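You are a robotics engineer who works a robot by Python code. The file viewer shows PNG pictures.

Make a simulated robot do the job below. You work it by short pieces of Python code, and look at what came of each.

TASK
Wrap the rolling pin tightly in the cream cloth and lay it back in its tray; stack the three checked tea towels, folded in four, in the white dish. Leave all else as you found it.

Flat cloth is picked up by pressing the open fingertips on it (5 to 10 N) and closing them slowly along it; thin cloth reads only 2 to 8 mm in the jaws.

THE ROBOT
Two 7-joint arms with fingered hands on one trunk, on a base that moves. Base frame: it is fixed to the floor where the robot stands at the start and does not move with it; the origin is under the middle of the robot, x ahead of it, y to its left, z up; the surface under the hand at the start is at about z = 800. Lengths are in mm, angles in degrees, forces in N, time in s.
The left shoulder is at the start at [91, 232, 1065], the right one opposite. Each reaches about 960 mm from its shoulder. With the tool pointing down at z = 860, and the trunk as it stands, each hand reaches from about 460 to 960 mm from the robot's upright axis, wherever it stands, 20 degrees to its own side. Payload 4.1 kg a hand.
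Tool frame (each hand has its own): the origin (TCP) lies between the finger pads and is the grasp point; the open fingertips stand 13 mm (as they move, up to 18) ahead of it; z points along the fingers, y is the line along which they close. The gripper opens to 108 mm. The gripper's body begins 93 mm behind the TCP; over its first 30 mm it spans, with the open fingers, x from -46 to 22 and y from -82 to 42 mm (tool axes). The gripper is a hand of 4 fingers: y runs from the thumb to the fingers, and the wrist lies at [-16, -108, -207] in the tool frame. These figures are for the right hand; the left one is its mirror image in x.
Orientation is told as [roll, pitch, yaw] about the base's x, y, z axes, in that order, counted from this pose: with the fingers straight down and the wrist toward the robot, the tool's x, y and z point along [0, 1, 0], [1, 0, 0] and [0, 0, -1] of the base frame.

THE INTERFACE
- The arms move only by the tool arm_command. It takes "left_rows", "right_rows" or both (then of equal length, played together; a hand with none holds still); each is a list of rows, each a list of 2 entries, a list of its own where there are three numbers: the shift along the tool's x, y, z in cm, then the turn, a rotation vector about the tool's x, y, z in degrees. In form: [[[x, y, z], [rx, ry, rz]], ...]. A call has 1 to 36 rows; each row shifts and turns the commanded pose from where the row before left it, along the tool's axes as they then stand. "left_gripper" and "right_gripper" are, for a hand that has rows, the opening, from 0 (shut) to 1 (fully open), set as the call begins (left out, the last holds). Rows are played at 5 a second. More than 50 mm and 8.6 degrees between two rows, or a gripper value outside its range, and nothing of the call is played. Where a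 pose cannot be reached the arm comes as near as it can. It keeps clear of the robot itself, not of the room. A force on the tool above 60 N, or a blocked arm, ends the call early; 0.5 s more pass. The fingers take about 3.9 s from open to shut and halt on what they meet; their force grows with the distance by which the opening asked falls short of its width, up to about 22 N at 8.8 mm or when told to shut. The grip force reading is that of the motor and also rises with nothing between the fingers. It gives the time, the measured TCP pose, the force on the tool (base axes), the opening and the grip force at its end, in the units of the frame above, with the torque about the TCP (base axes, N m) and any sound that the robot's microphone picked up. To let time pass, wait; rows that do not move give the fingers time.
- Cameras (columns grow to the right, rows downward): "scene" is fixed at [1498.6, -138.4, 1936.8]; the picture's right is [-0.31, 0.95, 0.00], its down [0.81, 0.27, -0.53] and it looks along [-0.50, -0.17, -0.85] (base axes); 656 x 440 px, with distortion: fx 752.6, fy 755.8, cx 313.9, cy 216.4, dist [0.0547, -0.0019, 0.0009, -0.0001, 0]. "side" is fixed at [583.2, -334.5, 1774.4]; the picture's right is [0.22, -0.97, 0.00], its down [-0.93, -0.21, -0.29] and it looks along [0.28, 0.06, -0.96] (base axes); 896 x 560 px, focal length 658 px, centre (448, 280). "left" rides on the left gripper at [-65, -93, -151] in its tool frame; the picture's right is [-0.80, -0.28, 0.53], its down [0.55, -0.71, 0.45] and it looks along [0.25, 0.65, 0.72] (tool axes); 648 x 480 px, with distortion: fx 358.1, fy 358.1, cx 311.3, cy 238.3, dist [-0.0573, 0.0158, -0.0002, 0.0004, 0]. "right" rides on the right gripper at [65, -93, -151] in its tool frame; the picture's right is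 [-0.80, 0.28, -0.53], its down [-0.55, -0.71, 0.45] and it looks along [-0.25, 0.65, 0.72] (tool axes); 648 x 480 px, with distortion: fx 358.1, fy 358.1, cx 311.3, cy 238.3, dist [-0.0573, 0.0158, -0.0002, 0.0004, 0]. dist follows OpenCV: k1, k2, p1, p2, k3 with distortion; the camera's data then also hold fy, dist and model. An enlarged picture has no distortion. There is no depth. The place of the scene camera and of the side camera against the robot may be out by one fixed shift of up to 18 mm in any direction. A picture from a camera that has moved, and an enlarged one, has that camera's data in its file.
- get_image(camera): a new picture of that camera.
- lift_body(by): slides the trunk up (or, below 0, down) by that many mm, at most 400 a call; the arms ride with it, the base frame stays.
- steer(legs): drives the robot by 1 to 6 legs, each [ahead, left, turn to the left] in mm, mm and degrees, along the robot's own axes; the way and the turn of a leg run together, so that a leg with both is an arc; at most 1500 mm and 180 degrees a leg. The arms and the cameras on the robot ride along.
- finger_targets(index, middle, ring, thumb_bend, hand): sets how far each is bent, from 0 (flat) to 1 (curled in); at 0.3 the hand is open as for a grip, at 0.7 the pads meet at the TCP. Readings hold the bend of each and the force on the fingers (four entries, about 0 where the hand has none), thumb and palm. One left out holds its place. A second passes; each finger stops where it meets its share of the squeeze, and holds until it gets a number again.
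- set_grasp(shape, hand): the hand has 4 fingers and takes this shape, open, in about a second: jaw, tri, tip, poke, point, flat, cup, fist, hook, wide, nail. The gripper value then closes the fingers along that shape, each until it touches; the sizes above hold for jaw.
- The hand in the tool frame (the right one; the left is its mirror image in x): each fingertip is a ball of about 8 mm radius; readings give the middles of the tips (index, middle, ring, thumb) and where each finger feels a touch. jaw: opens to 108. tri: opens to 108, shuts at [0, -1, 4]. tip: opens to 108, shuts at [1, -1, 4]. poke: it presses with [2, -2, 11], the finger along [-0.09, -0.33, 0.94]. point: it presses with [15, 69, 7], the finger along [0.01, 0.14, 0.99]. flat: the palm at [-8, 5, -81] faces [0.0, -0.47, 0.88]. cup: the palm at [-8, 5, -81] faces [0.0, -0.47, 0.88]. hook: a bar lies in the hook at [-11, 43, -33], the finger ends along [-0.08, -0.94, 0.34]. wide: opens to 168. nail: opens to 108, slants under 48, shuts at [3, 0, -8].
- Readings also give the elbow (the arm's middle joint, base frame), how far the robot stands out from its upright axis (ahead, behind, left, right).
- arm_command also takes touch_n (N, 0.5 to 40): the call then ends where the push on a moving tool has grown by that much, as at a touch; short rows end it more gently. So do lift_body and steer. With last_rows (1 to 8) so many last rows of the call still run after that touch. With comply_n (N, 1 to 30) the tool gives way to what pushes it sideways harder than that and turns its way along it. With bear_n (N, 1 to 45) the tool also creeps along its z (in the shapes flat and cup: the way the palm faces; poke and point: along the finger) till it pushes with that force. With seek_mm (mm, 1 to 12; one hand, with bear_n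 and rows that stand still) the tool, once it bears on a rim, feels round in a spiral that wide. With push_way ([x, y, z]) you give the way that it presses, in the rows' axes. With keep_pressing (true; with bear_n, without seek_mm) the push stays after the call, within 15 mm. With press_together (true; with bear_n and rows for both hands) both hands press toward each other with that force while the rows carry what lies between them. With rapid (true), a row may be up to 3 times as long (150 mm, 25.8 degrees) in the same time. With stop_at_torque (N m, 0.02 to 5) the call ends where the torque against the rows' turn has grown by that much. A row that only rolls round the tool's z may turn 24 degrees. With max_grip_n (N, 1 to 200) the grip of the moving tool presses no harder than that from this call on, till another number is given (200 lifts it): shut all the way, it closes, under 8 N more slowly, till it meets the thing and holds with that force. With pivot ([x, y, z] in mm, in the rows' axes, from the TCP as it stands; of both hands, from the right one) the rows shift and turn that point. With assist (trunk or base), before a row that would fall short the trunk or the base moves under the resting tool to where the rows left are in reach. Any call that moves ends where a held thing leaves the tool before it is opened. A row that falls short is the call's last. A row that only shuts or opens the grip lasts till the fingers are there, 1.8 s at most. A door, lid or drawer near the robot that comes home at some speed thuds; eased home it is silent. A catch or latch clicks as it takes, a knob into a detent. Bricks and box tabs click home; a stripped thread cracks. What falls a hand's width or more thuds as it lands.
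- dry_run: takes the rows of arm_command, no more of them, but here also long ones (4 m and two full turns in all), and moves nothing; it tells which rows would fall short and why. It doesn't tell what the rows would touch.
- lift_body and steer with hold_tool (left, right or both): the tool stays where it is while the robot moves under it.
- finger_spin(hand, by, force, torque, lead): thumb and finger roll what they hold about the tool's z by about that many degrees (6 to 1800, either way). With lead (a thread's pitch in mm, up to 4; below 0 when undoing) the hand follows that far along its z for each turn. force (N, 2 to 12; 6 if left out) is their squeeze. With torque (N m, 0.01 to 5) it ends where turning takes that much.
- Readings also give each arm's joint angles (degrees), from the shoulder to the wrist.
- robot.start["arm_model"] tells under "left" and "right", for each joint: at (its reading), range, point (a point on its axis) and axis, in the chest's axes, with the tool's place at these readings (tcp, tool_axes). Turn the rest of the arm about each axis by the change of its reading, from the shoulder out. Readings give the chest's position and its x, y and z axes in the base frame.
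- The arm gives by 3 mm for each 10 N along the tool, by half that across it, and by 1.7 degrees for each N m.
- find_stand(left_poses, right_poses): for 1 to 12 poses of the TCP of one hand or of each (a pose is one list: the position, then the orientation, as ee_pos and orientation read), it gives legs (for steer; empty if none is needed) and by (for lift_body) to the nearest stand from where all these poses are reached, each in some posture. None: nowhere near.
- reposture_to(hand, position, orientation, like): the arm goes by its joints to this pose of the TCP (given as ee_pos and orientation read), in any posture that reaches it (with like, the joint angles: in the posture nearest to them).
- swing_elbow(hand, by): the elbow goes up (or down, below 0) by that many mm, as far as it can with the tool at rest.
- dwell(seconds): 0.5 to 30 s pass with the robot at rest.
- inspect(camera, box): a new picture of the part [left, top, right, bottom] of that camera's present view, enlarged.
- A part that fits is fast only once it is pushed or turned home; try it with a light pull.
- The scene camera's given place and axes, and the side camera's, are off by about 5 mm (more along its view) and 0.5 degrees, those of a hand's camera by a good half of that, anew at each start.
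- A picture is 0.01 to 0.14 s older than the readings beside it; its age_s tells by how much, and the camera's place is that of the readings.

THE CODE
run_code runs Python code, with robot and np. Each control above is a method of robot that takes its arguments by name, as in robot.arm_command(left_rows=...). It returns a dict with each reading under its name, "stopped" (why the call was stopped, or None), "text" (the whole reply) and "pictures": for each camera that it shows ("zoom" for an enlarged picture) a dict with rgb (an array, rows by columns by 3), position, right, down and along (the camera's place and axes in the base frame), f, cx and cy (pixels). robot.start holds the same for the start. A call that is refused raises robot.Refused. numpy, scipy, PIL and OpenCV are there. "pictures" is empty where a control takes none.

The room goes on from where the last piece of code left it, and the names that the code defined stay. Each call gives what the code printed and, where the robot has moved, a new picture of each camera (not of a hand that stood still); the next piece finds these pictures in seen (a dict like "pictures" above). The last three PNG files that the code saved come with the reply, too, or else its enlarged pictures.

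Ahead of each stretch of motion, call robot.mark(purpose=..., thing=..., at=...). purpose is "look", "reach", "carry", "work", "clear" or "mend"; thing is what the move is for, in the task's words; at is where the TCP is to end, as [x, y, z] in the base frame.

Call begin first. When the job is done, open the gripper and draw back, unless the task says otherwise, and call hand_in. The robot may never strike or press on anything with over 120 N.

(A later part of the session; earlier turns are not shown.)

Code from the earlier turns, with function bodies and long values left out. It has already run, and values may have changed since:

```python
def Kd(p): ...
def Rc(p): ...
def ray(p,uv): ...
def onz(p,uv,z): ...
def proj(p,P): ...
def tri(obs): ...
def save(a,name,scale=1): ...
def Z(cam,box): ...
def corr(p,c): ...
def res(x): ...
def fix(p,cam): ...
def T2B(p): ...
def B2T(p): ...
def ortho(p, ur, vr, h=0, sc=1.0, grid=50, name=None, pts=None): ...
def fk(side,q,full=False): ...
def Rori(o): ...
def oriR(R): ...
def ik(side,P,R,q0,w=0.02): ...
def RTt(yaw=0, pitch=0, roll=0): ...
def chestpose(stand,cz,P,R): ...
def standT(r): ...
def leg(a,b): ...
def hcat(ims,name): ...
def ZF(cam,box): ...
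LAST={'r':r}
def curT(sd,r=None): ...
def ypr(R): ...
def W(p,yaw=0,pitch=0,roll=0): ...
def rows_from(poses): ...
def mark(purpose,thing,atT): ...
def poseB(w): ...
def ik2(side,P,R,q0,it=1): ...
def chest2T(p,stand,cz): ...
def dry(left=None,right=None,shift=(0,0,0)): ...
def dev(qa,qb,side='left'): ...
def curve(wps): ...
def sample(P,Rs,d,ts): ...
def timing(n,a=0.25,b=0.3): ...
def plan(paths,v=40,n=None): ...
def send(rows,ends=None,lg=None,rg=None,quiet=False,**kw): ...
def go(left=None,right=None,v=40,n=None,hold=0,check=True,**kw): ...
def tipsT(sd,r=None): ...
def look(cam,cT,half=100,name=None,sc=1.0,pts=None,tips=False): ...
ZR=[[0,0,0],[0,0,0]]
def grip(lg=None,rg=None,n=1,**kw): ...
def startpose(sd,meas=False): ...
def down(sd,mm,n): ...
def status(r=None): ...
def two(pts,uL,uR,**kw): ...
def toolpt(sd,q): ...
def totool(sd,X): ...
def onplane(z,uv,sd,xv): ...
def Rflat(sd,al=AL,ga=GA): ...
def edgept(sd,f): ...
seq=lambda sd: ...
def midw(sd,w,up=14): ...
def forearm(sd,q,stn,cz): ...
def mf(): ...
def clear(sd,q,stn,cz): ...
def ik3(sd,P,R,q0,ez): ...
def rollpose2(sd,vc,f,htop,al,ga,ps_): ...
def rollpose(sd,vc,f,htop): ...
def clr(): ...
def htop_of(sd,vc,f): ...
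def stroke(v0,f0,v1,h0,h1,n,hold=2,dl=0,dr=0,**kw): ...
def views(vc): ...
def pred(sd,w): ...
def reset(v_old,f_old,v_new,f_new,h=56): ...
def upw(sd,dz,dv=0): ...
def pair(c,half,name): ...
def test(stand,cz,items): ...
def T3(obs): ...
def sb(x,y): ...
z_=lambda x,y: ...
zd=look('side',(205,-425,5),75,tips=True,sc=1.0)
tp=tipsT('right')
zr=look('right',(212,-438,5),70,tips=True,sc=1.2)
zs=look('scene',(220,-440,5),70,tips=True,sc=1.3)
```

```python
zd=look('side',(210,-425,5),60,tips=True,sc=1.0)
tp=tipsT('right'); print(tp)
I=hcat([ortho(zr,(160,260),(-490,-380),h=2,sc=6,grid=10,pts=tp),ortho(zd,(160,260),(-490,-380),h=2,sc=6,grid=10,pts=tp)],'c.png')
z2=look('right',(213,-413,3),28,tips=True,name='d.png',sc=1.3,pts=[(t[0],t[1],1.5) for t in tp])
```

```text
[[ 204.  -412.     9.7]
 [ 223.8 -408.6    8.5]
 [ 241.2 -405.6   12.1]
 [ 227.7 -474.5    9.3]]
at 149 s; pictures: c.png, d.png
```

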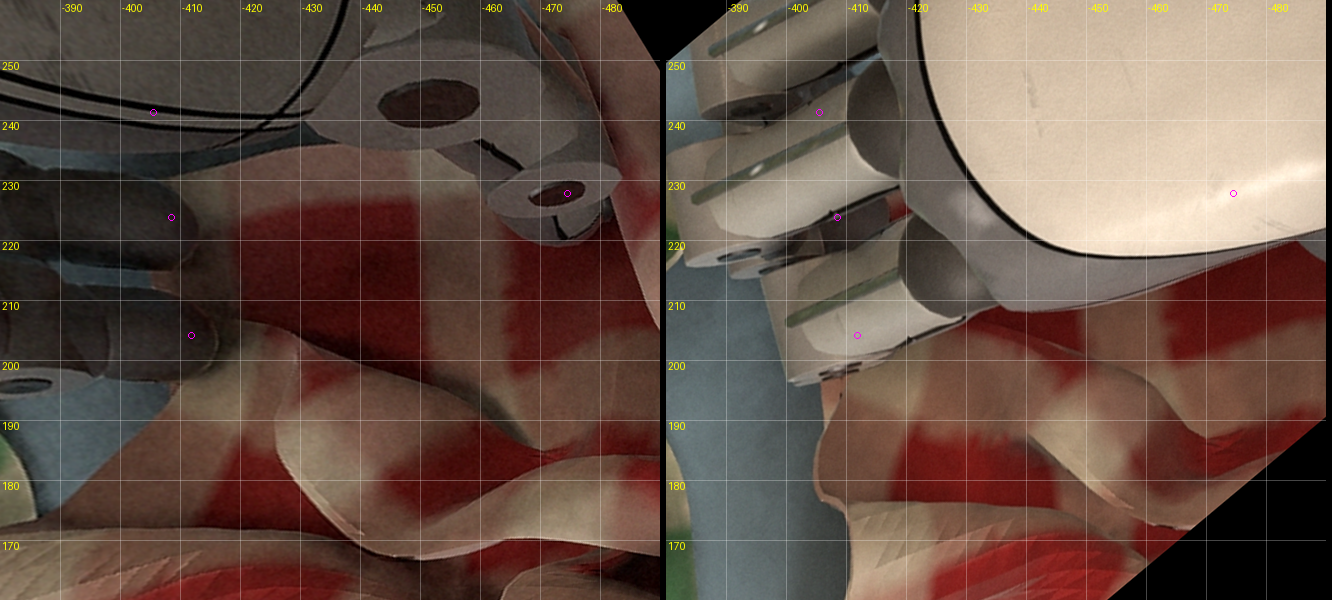

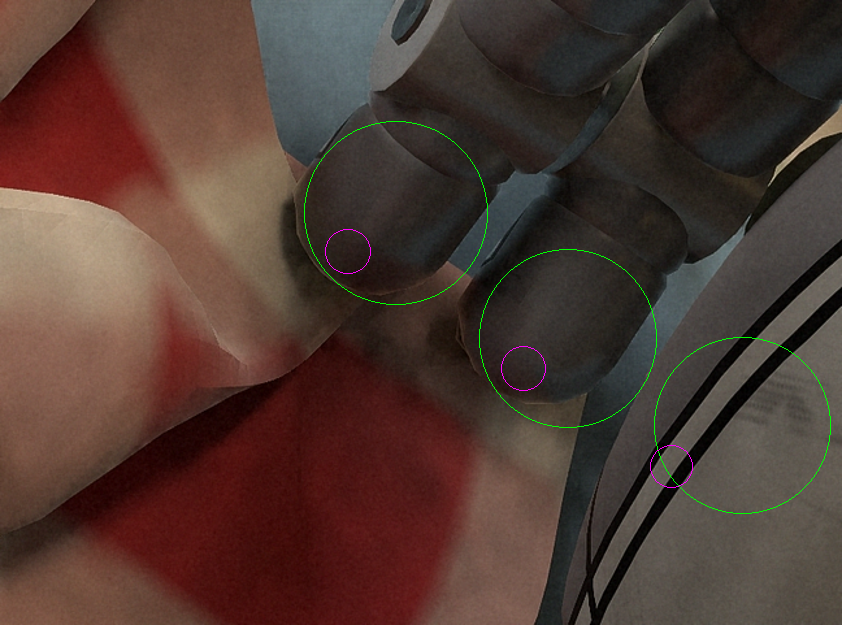

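```python
p,R=curT('right')
rows=rows_from([(p,R),W(p,10,-0.5,0.2)])+[ZR]*6
r=send({'right':rows},rg=0.15,bear_n=10)
zr=look('right',(215,-440,10),55,tips=True,sc=1.2)
zs=look('scene',(220,-440,5),60,tips=True,sc=1.3)
hcat([zr['I'],zs['I']],'a.png')
```

```text
t 151.1 stopped None stand [  295.1 -1020.2    90. ] cz 1273.6
left [  27.3 -452.7   13.1] [43.   0.8 -0.1] F [0.6 1.  4.4] Tq(tool,Ncm) [ -6.7  16.1 -26.8] w 9.2 g 0.3 ff [0.0, 0.0, 0.0, 0.1, 0.0, 0.0] q [  65.   54. -109.  116.   28.  -82.  142.]
    tips [[-8.6, 12.8, 3.6], [10.3, 12.4, 4.4], [26.9, 7.6, -0.3], [-0.5, -11.6, 2.0]] touch None
right [ 218.9 -442.1   11.3] [ 9.6 -0.2  0.3] F [-0.6  2.4  9. ] Tq(tool,Ncm) [ 5.1 13.1 -2. ] w 12.8 g 2.7 ff [0.0, 0.0, 0.0, 0.1, 0.0, 0.0] q [ 48.  18. -79.  96.  13. -78.  83.]
    tips [[7.8, 10.0, 3.5], [-9.9, 12.7, 3.1], [-27.2, 10.2, 0.0], [0.5, -9.5, 1.2]] touch None
at 151 s; pictures: scene, right, side, a.png
```

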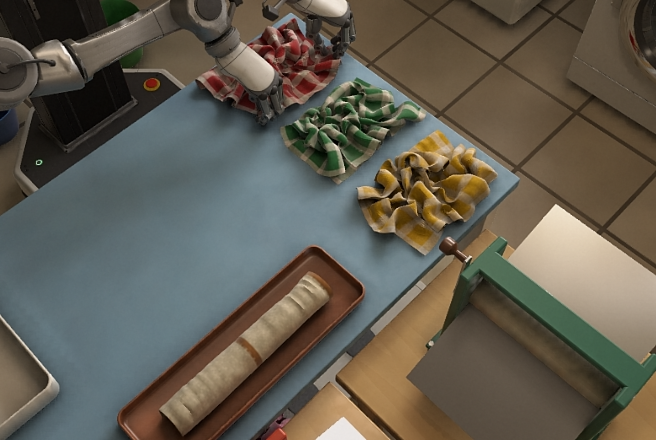

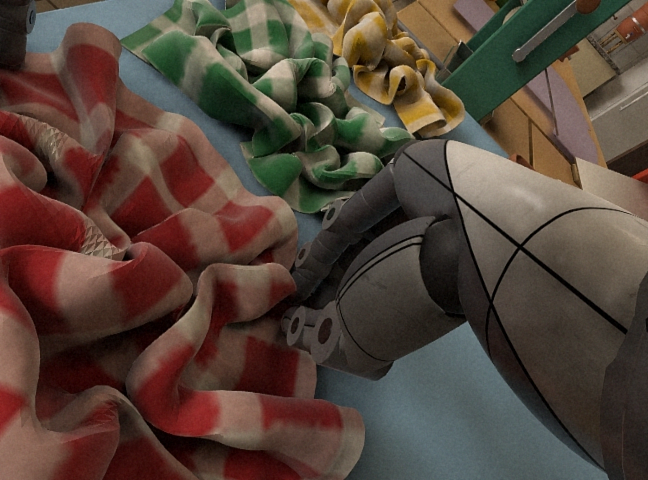

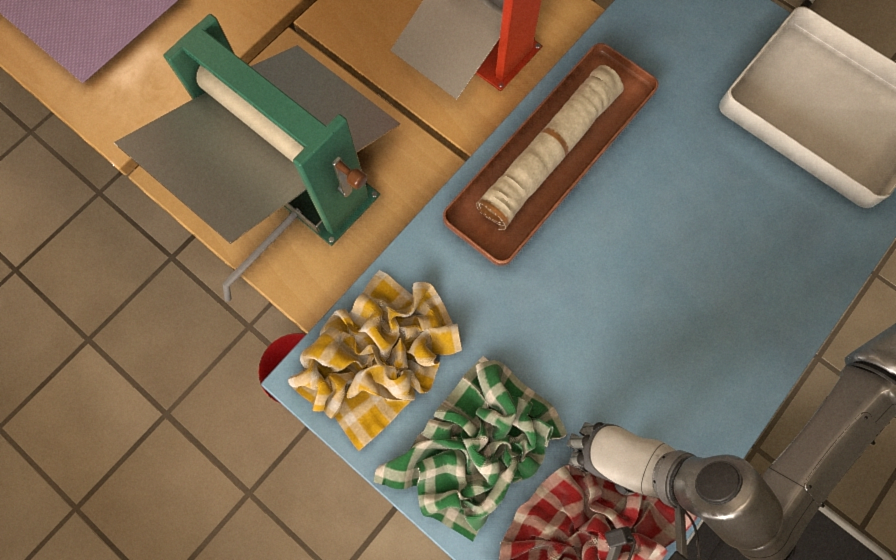

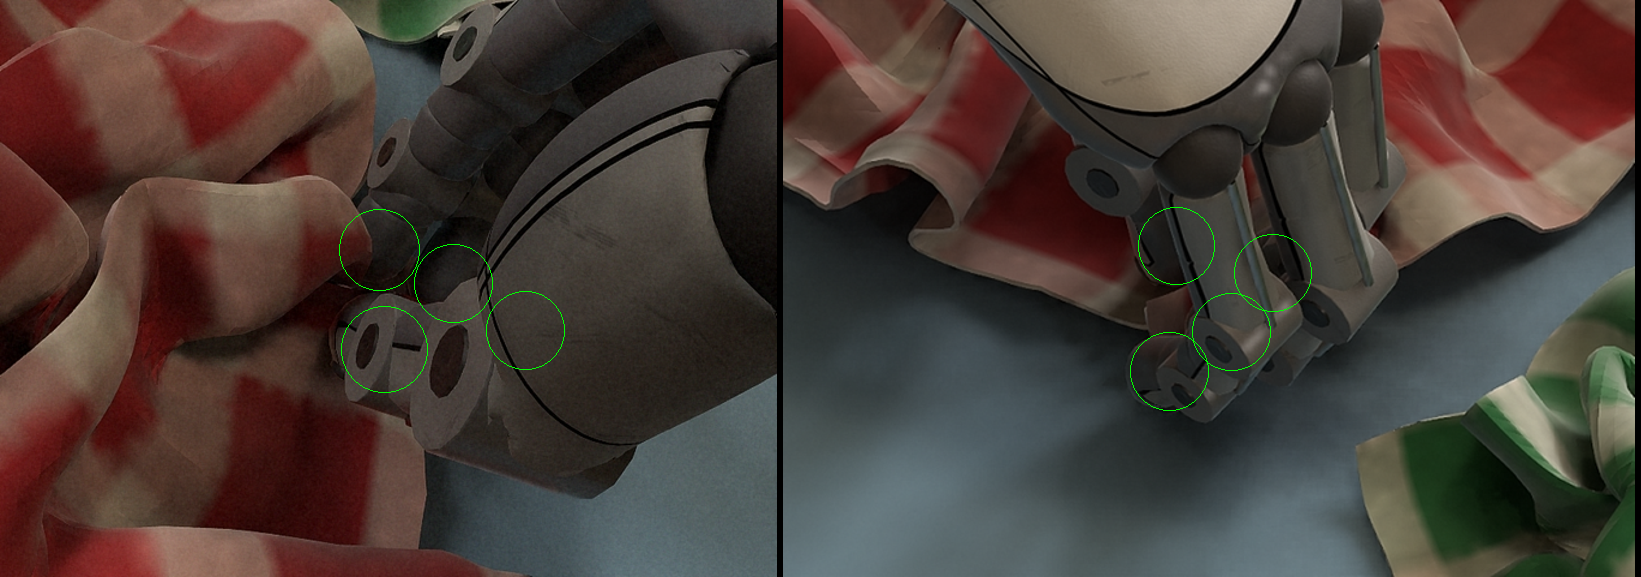

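```python
r=send({'left':[[[0,0,0.1],[0,0,0]]]+[ZR]*4,'right':[ZR]*5},lg=0,rg=0,bear_n=9)
mark('carry','red tea towel',(250,-420,80))
pl,Rl=curT('left'); pr,Rr=curT('right')
r=go(left=[W(pl+[0,0,25],42,1),W((45,-440,80),35,5)],right=[W(pr+[0,0,25],10,0),W((245,-432,80),8,5)],n=6)
l=robot.get_image(camera='left')['pictures']['left']; r_=robot.get_image(camera='right')['pictures']['right']
```

```text
t 152.7 stopped None stand [  295.  -1020.3    90. ] cz 1273.7
left [  27.2 -452.9   11.5] [43.   1.  -0.3] F [ 1.  -0.8  9.2] Tq(tool,Ncm) [-23.5  19.7 -27.5] w 3.8 g 21.9 ff [0.1, 0.0, 0.0, 0.1, 0.0, 0.0] q [  65.   54. -109.  115.   28.  -82.  142.]
    tips [[-9.2, 6.7, 2.5], [10.9, 3.0, 1.3], [26.9, 4.2, 0.4], [-3.2, 0.4, -0.8]] touch None
right [ 218.7 -442.3   11.6] [ 9.7 -0.2  0.3] F [-0.9  1.7 11.2] Tq(tool,Ncm) [ 6.2  6.5 -8. ] w 5.5 g 21.7 ff [0.0, 0.0, 0.1, 0.0, 0.0, 0.1] q [ 48.  18. -79.  96.  13. -78.  83.]
    tips [[7.9, 8.2, 2.6], [-9.8, 7.3, 2.6], [-27.7, 5.0, 0.5], [2.5, -4.9, 0.8]] touch None
t 153.9 stopped stopped in row 3 (left hand): the held thing left the tool; the commanded pose is now the measured one stand [  295.  -1020.3    90. ] cz 1273.5
left [  28.3 -450.5   42.8] [40.3  1.6  0.3] F [0.6 0.1 0.7] Tq(tool,Ncm) [  1.   26.6 -23.3] w 1.5 g 14.3 ff [0.1, 0.0, 0.0, 0.0, 0.0, 0.1] q [  67.   56. -108.  120.   28.  -84.  140.]
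    tips [[-10.0, 8.7, 4.0], [11.9, 1.6, 0.7], [27.0, 3.5, 1.3], [-2.1, 1.7, -1.1]] touch None
right [ 221.1 -441.3   41.7] [ 9.6  0.8 -0.3] F [ 0.4  0.7 -0.4] Tq(tool,Ncm) [14.9 11.2 -7.9] w 1.2 g 22.3 ff [0.0, 0.0, 0.0, 0.0, 0.0, 0.1] q [ 49.  19. -77. 100.  13. -82.  82.]
    tips [[8.5, 7.3, 3.0], [-10.1, 6.2, 3.3], [-28.1, 4.0, 0.2], [1.9, -4.6, 1.2]] touch None
at 154 s; pictures: scene, right, left, side
```

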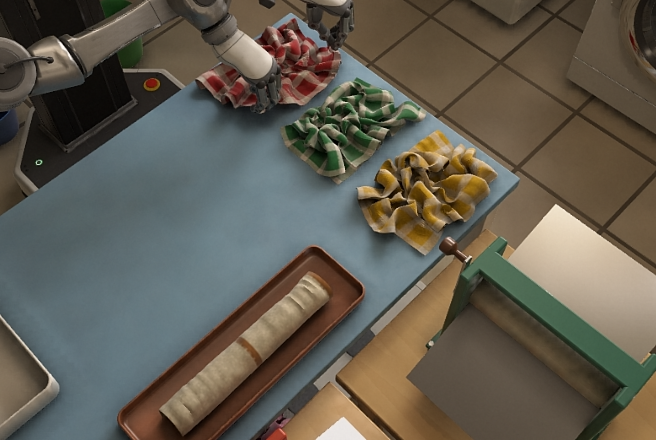

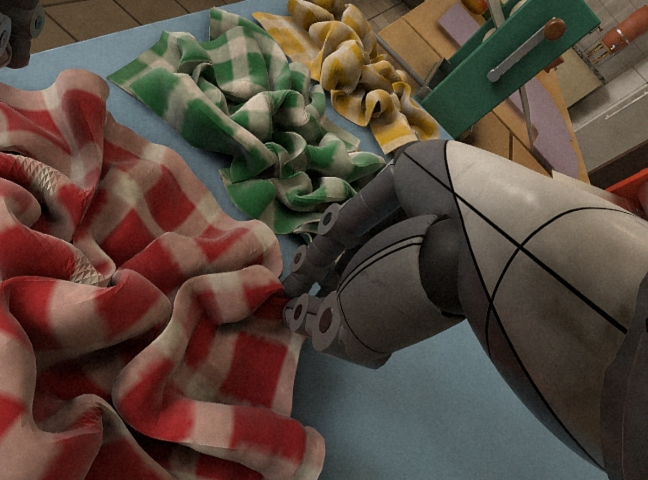

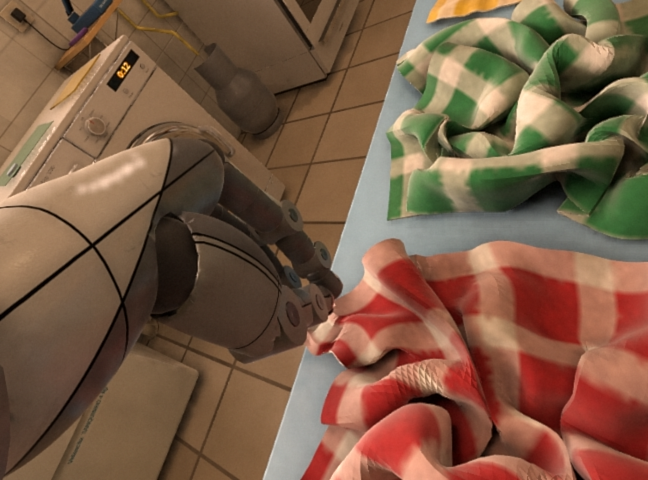

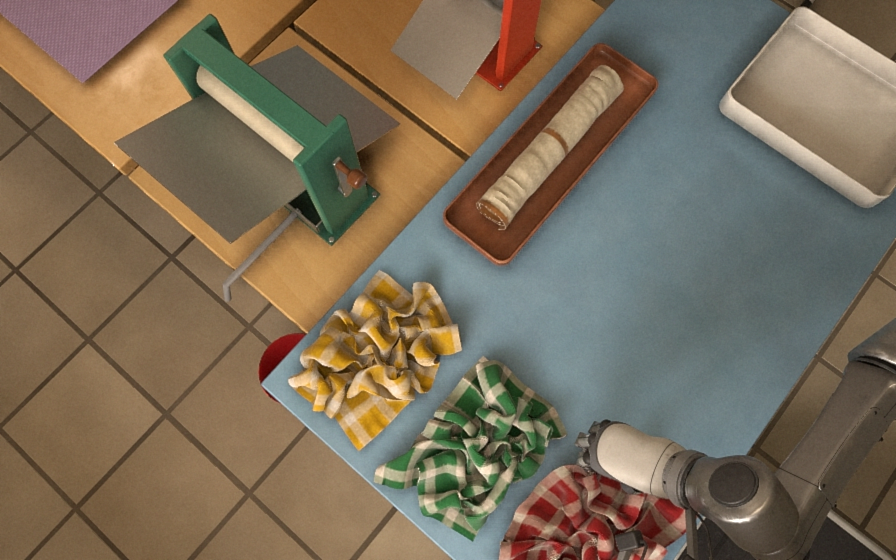

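```python
zl=look('left',(35,-445,20),75,tips=True,sc=1.5)
zs=look('scene',(35,-445,20),75,tips=True,sc=1.6)
hcat([zl['I'],zs['I']],'a.png')
zr=look('right',(35,-445,20),60,tips=True,sc=1.4)
zr2=look('right',(215,-440,35),50,tips=True,sc=1.4)
hcat([zr['I'],zr2['I']],'b.png')
```

```text
at 154 s; pictures: b.png
```

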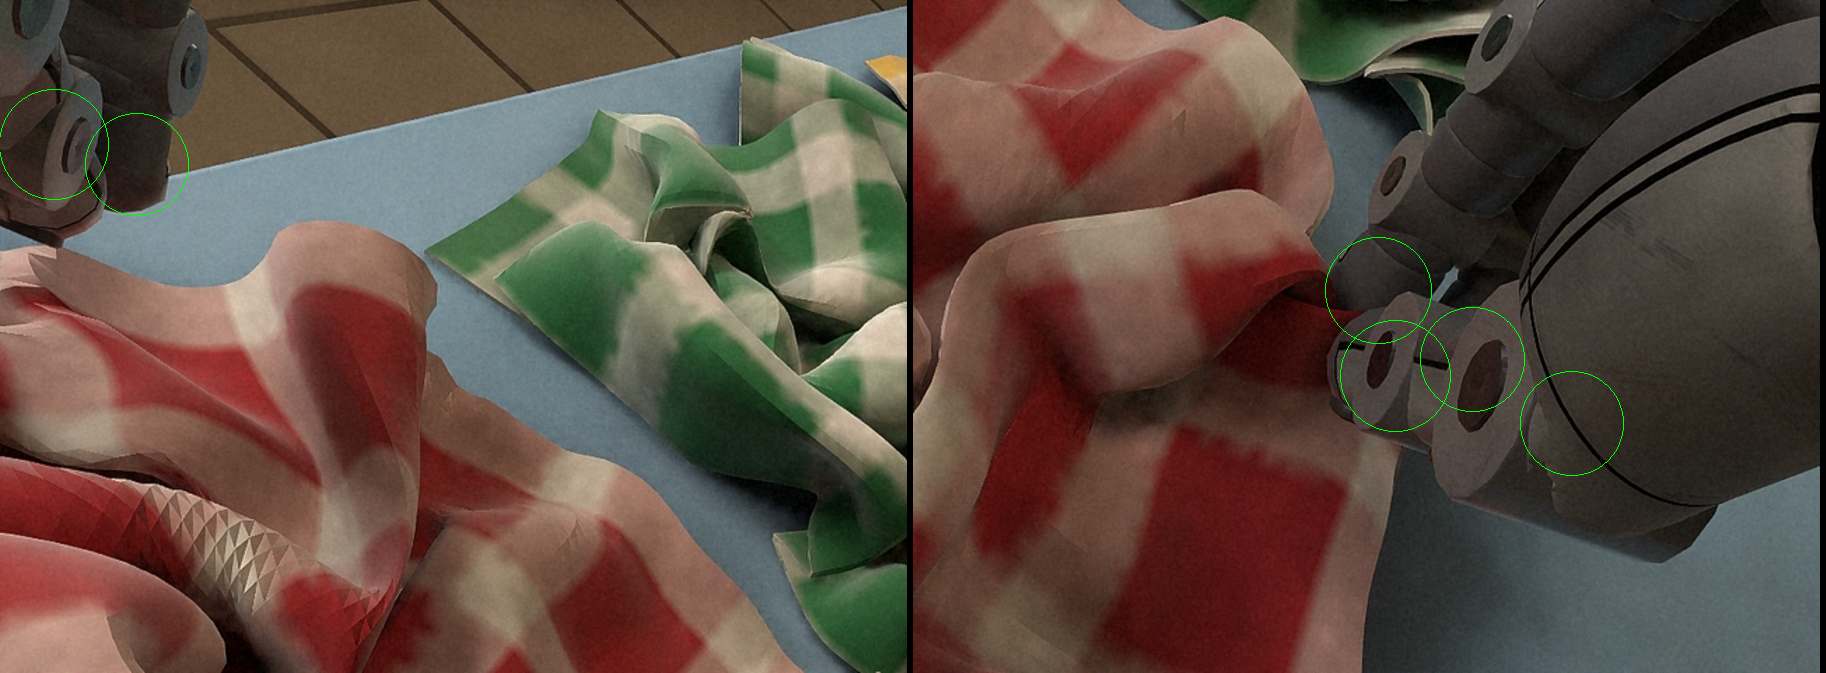

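View /workdir/runs/start0/a.png

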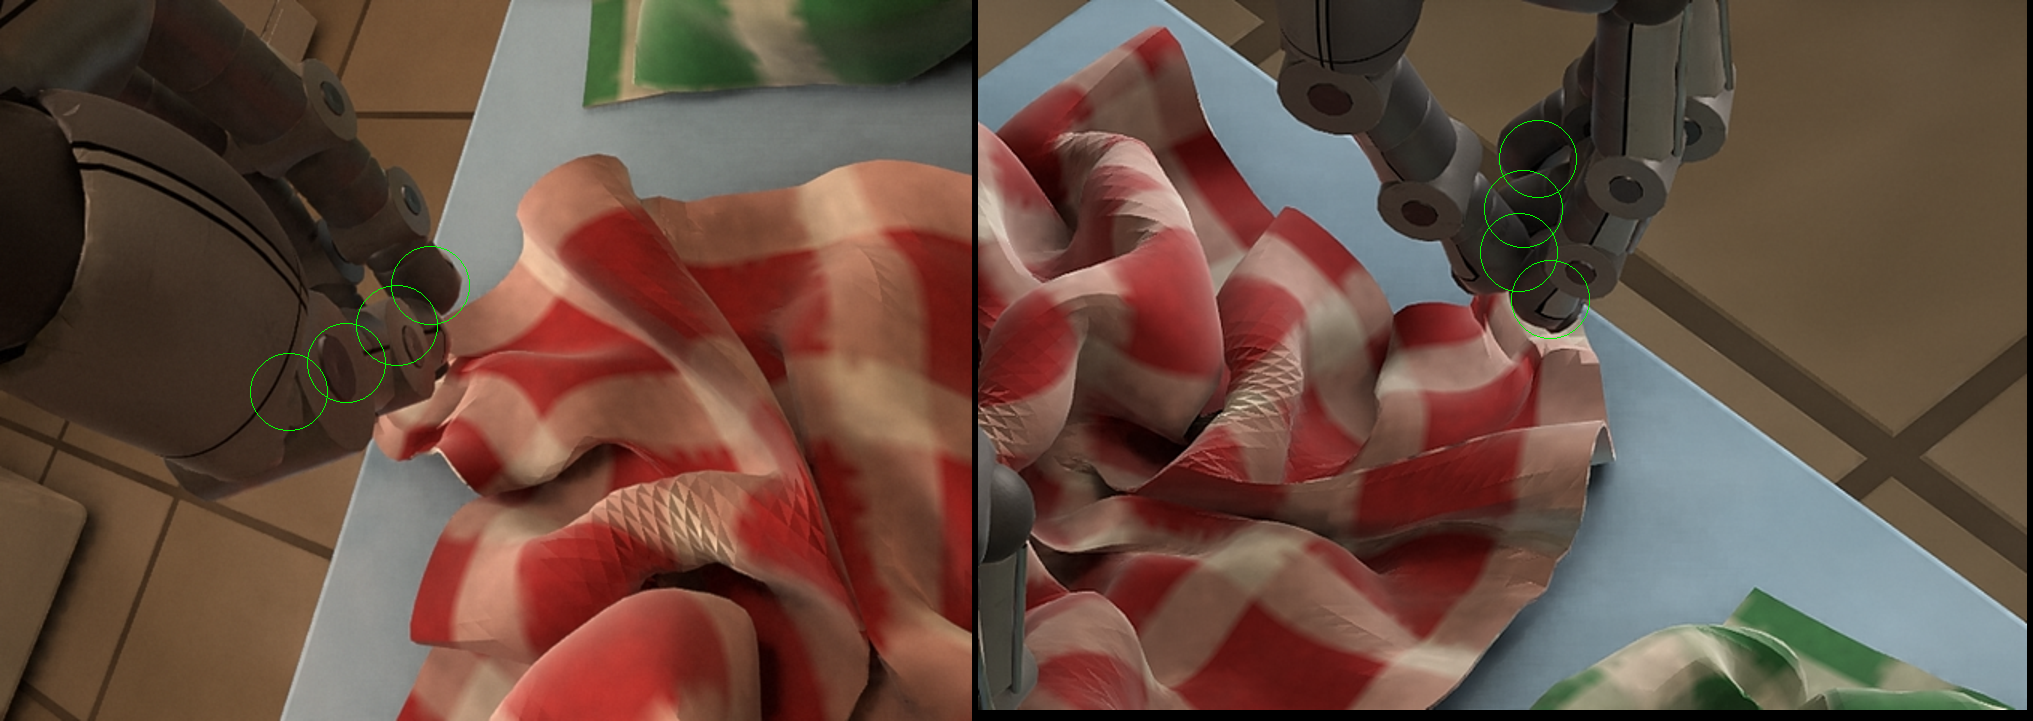

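```python
zl=look('left',(28,-452,12),42,sc=1.6)
zs=look('scene',(30,-452,12),45,sc=1.7)
hcat([zl['I'],zs['I']],'e.png')
print(zl['rgb'].shape,zs['rgb'].shape)
s=fix(robot.get_image(camera='side')['pictures']['side'],'side'); print(proj(s,T2B((28,-452,12))))
hcat([ortho(zl,(-10,90),(-510,-390),h=8,sc=6,grid=10),ortho(zs,(-10,90),(-510,-390),h=8,sc=6,grid=10)],'f.png')
```

```text
(481, 648, 3) (444, 656, 3)
[516.4 584.9]
at 154 s; pictures: f.png
```

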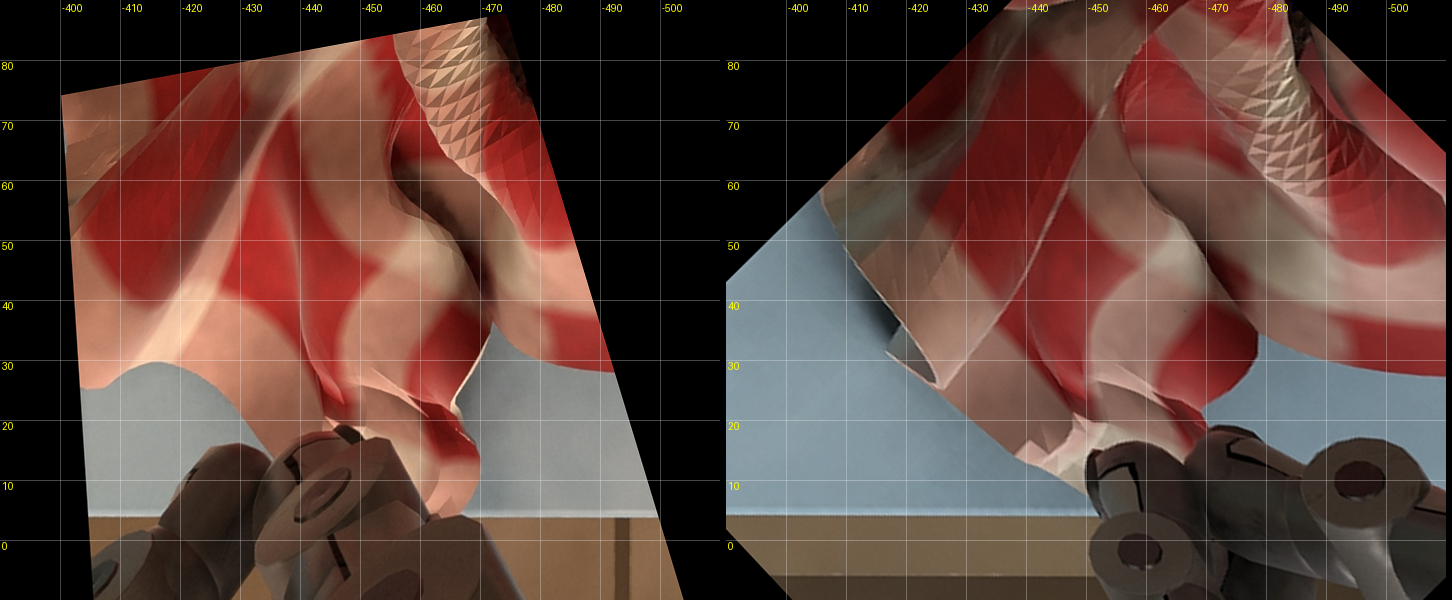

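View /workdir/runs/start0/e.png

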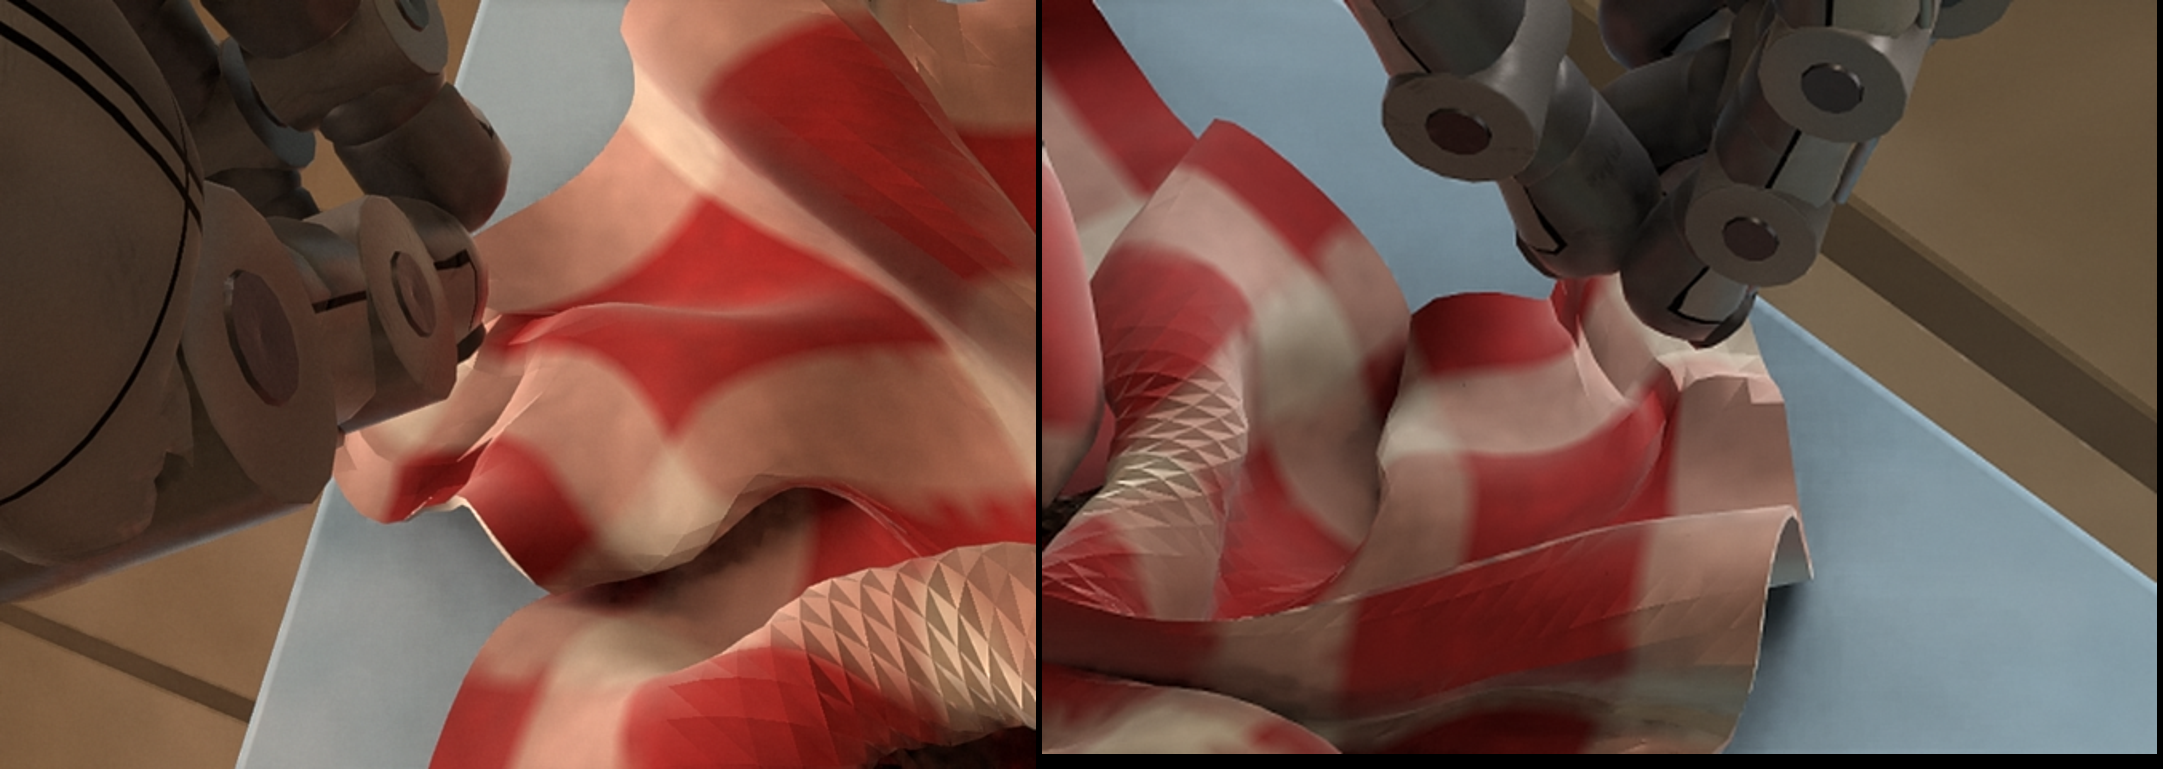

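```python
mark('mend','red tea towel',(33,-450,12))
r=go(left=[W((31,-450,48),20,0.5),W((33,-450,44),8,0)],n=8,lg=48/108)
zl=look('left',(28,-452,12),55,sc=1.5,tips=True)
zs=look('scene',(30,-452,12),55,sc=1.6,tips=True)
hcat([zl['I'],zs['I']],'g.png')
```

```text
t 156.5 stopped None stand [  295.1 -1020.2    90. ] cz 1273.4
left [  32.8 -450.3   44.5] [8.1 0.  0.1] F [1.2 0.3 0.6] Tq(tool,Ncm) [11.8 28.7 -8. ] w 47.2 g 0.1 ff [0.0, 0.0, 0.0, 0.1, 0.0, 0.0] q [  68.   64. -114.  119.   12.  -59.  118.]
    tips [[-8.4, 32.2, 3.9], [9.6, 31.8, 4.1], [27.2, 31.8, 0.1], [3.8, -32.0, 3.7]] touch None
right [ 221.1 -441.3   42. ] [ 9.6  0.8 -0.3] F [ 0.7  0.7 -0.4] Tq(tool,Ncm) [ 9.2 13.  -6.9] w 0.0 g 22.0 ff [0.0, 0.0, 0.1, 0.2, 0.0, 0.0] q [ 49.  19. -77. 100.  13. -82.  82.]
    tips [[4.9, 8.1, 4.7], [-10.2, 5.6, 3.8], [-27.7, 2.0, 0.6], [0.8, -4.6, 1.7]] touch None
at 156 s; pictures: scene, left, side
```

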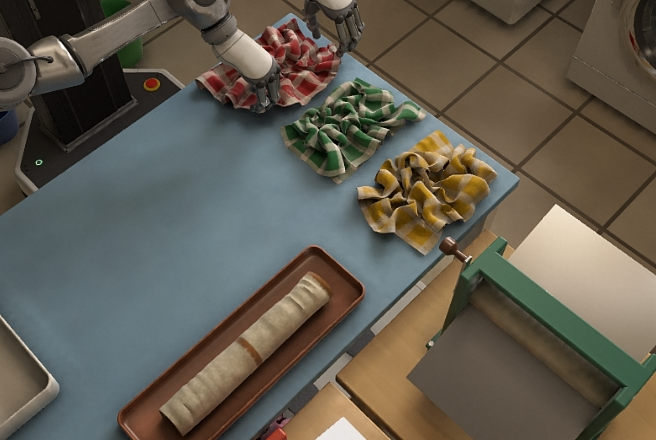

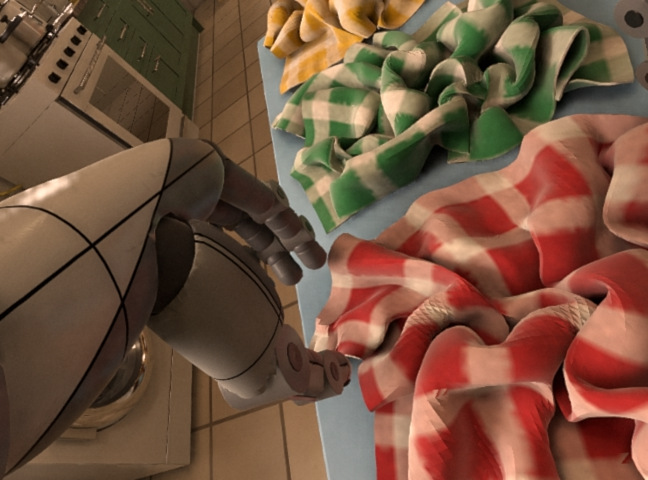

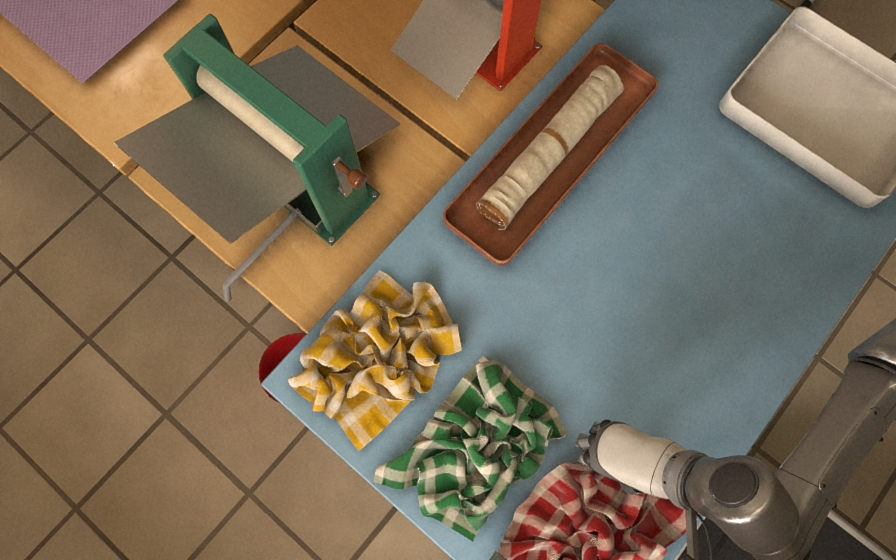

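View /workdir/runs/start0/g.png

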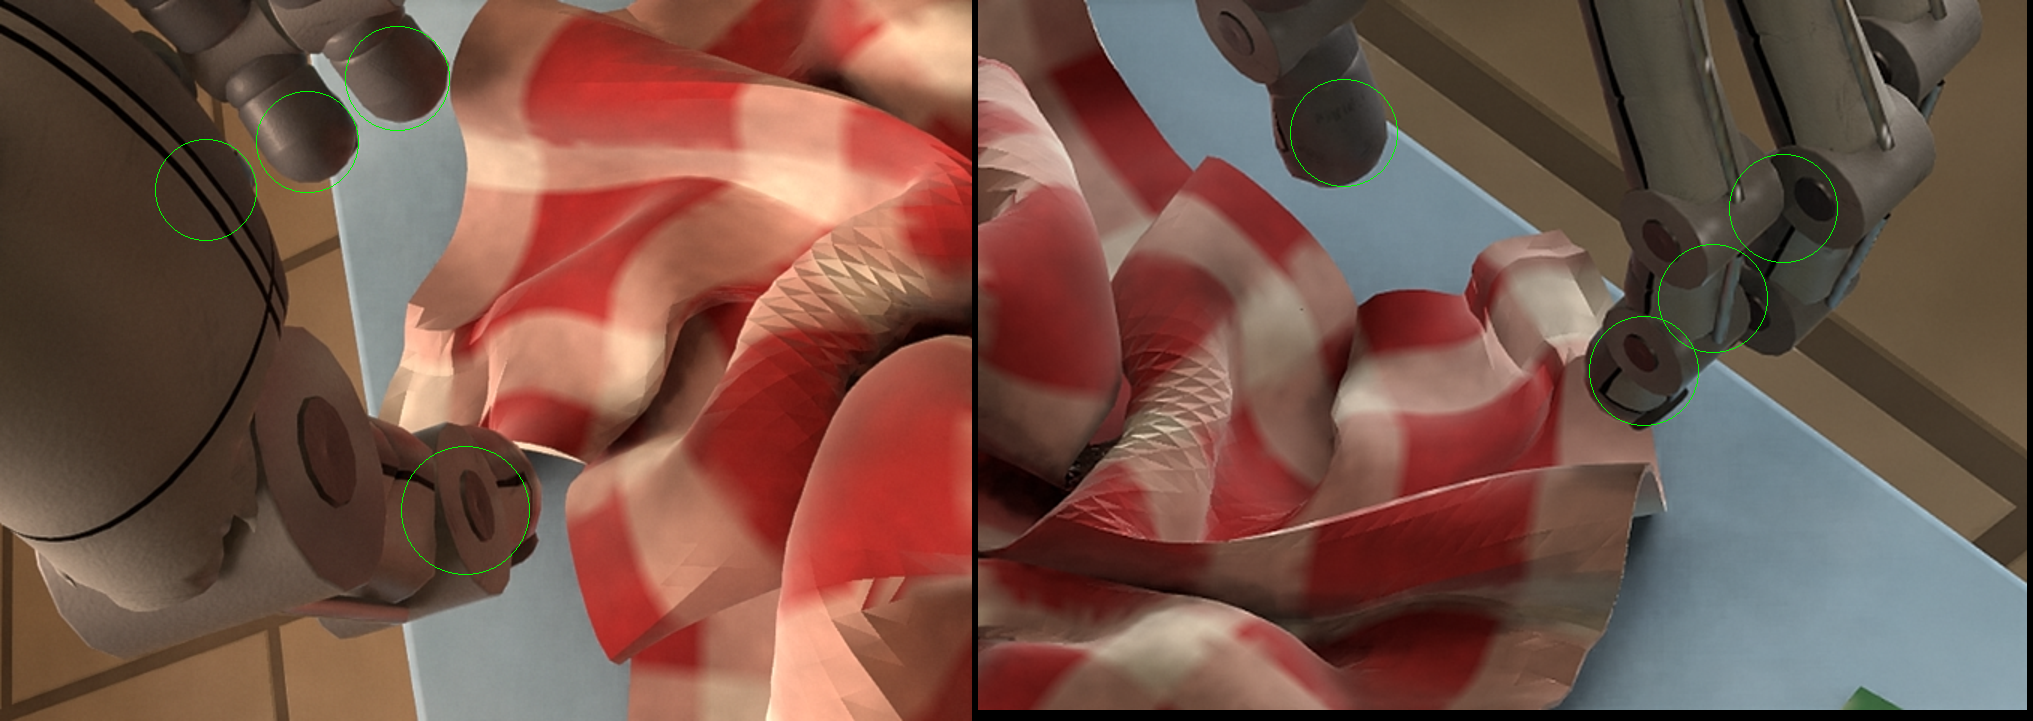

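```python
r=go(left=[W((29,-451,30),8,0),W((29,-451,15),8,0)],n=4,lg=42/108,quiet=True)
r=send({'left':[ZR]*3},bear_n=7)
zl=look('left',(28,-452,12),55,sc=1.3,tips=True)
zs=look('scene',(30,-452,12),55,sc=1.4,tips=True)
hcat([zl['I'],zs['I']],'h.png')
```

```text
t 158.9 stopped None stand [  295.  -1020.3    90. ] cz 1273.5
left [  29.5 -450.5   12.6] [8.2 0.1 0. ] F [ 0.3 -1.1  4.4] Tq(tool,Ncm) [-10.7  15.2 -24. ] w 42.8 g 0.0 ff [0.1, 0.0, 0.0, 0.2, 0.0, 0.0] q [  64.   62. -113.  115.    9.  -57.  120.]
    tips [[-8.5, 27.9, 4.0], [9.9, 28.5, 3.6], [27.1, 28.7, -0.6], [2.0, -29.8, 2.3]] touch None
right [ 221.1 -441.4   42. ] [ 9.6  0.8 -0.3] F [ 0.7  0.7 -0.4] Tq(tool,Ncm) [ 9.2 13.  -6.9] w 0.0 g 21.9 ff [0.0, 0.0, 0.1, 0.0, 0.1, 0.1] q [ 49.  19. -77. 100.  13. -82.  82.]
    tips [[4.9, 8.1, 4.7], [-10.2, 5.6, 3.8], [-27.7, 2.0, 0.6], [0.8, -4.6, 1.7]] touch None
at 159 s; pictures: scene, left, side, h.png
```

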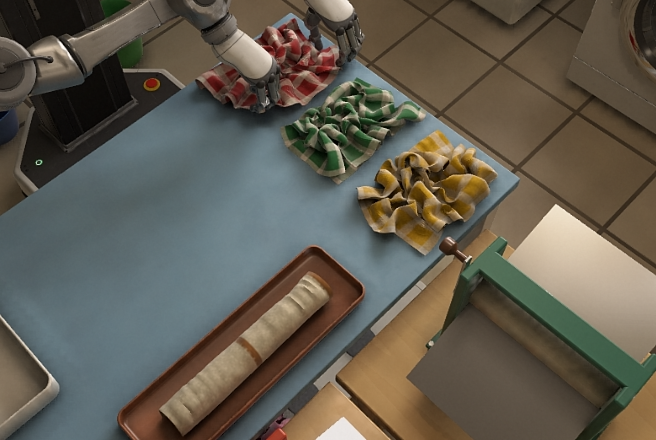

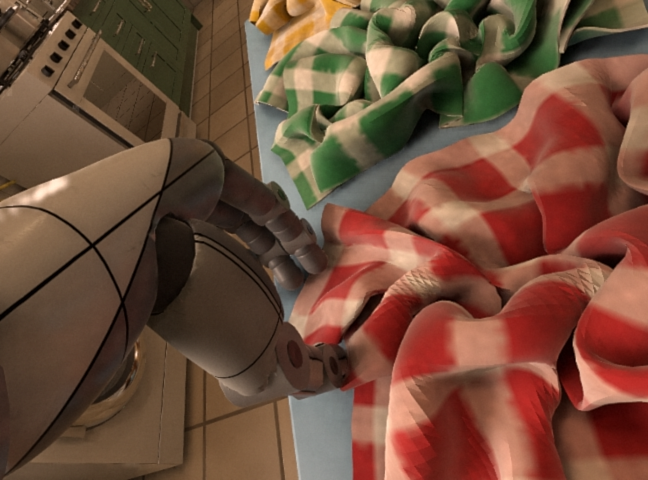

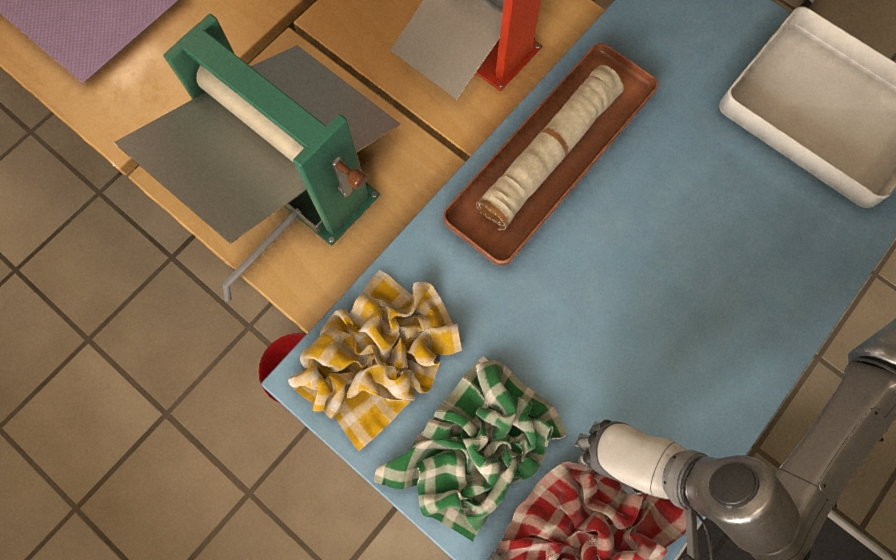

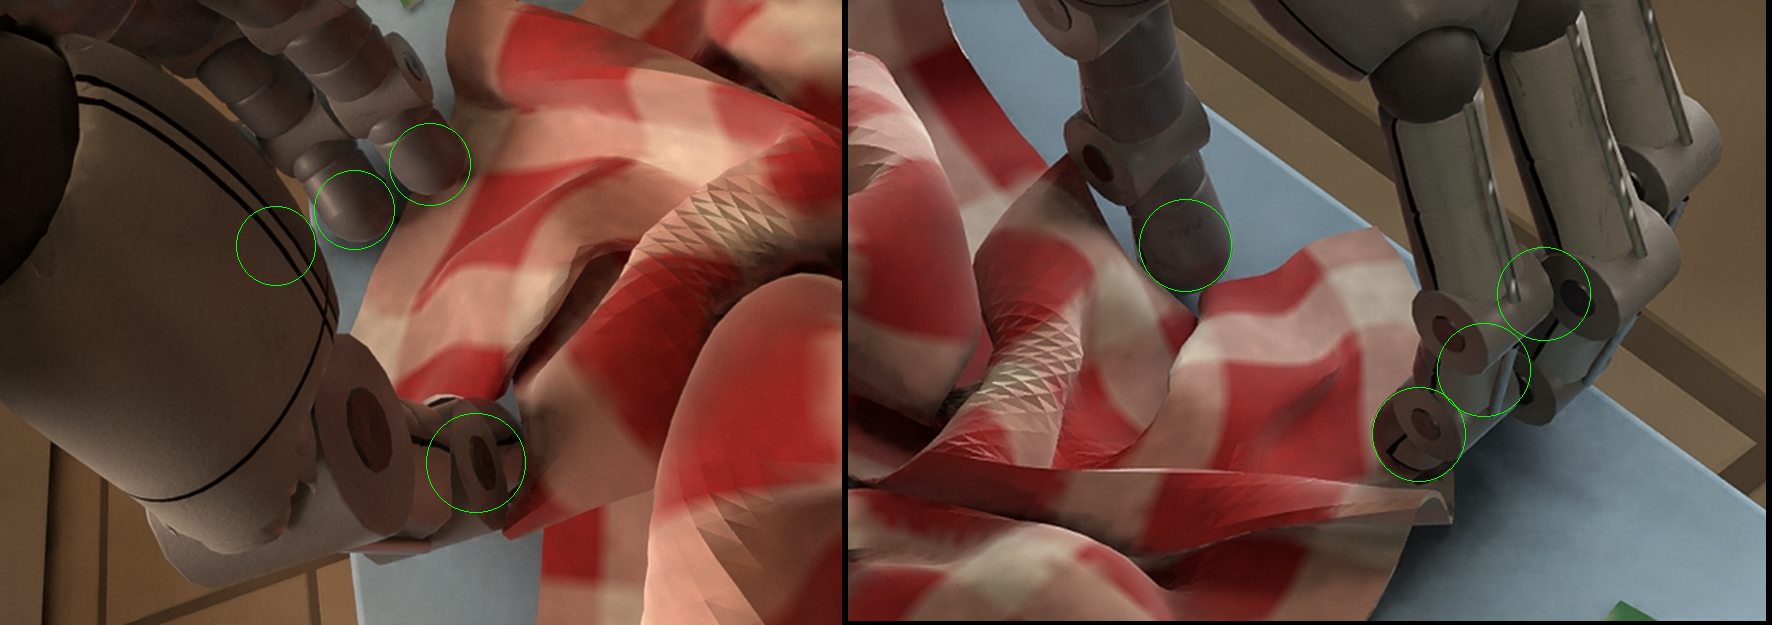

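```python
r=send({'left':[ZR]*9},lg=0,bear_n=8)
zl=look('left',(28,-452,12),45,sc=1.3,tips=True)
zs=look('scene',(30,-452,12),45,sc=1.4,tips=True)
hcat([zl['I'],zs['I']],'a.png')
```

```text
t 163.8 stopped None stand [  295.1 -1020.2    90. ] cz 1273.4
left [  29.4 -450.6   12.8] [7.7 0.1 0. ] F [ 0.6 -0.1  7.7] Tq(tool,Ncm) [ 10.4  30.3 -17.9] w 0.0 g 22.8 ff [0.0, 3.5, 0.0, 0.0, 0.0, 0.1] q [  64.   62. -113.  115.    9.  -57.  119.]
    tips [[-10.1, -0.3, 2.7], [6.9, 1.0, 4.7], [27.4, 1.4, -0.6], [-1.3, -8.6, 3.0]] touch [None, [10.3, -0.1, 13.7], None, None]
right [ 221.1 -441.6   42.2] [ 9.6  0.8 -0.3] F [ 0.5  0.7 -0.6] Tq(tool,Ncm) [ 2.7 19.1 -5.7] w 0.0 g 22.2 ff [0.0, 0.0, 0.0, 0.0, 0.0, 0.0] q [ 49.  19. -77. 100.  13. -82.  82.]
    tips [[4.9, 8.1, 4.7], [-10.2, 5.6, 3.8], [-27.7, 2.0, 0.6], [0.8, -4.6, 1.7]] touch None
at 164 s; pictures: scene, left, side, a.png
```

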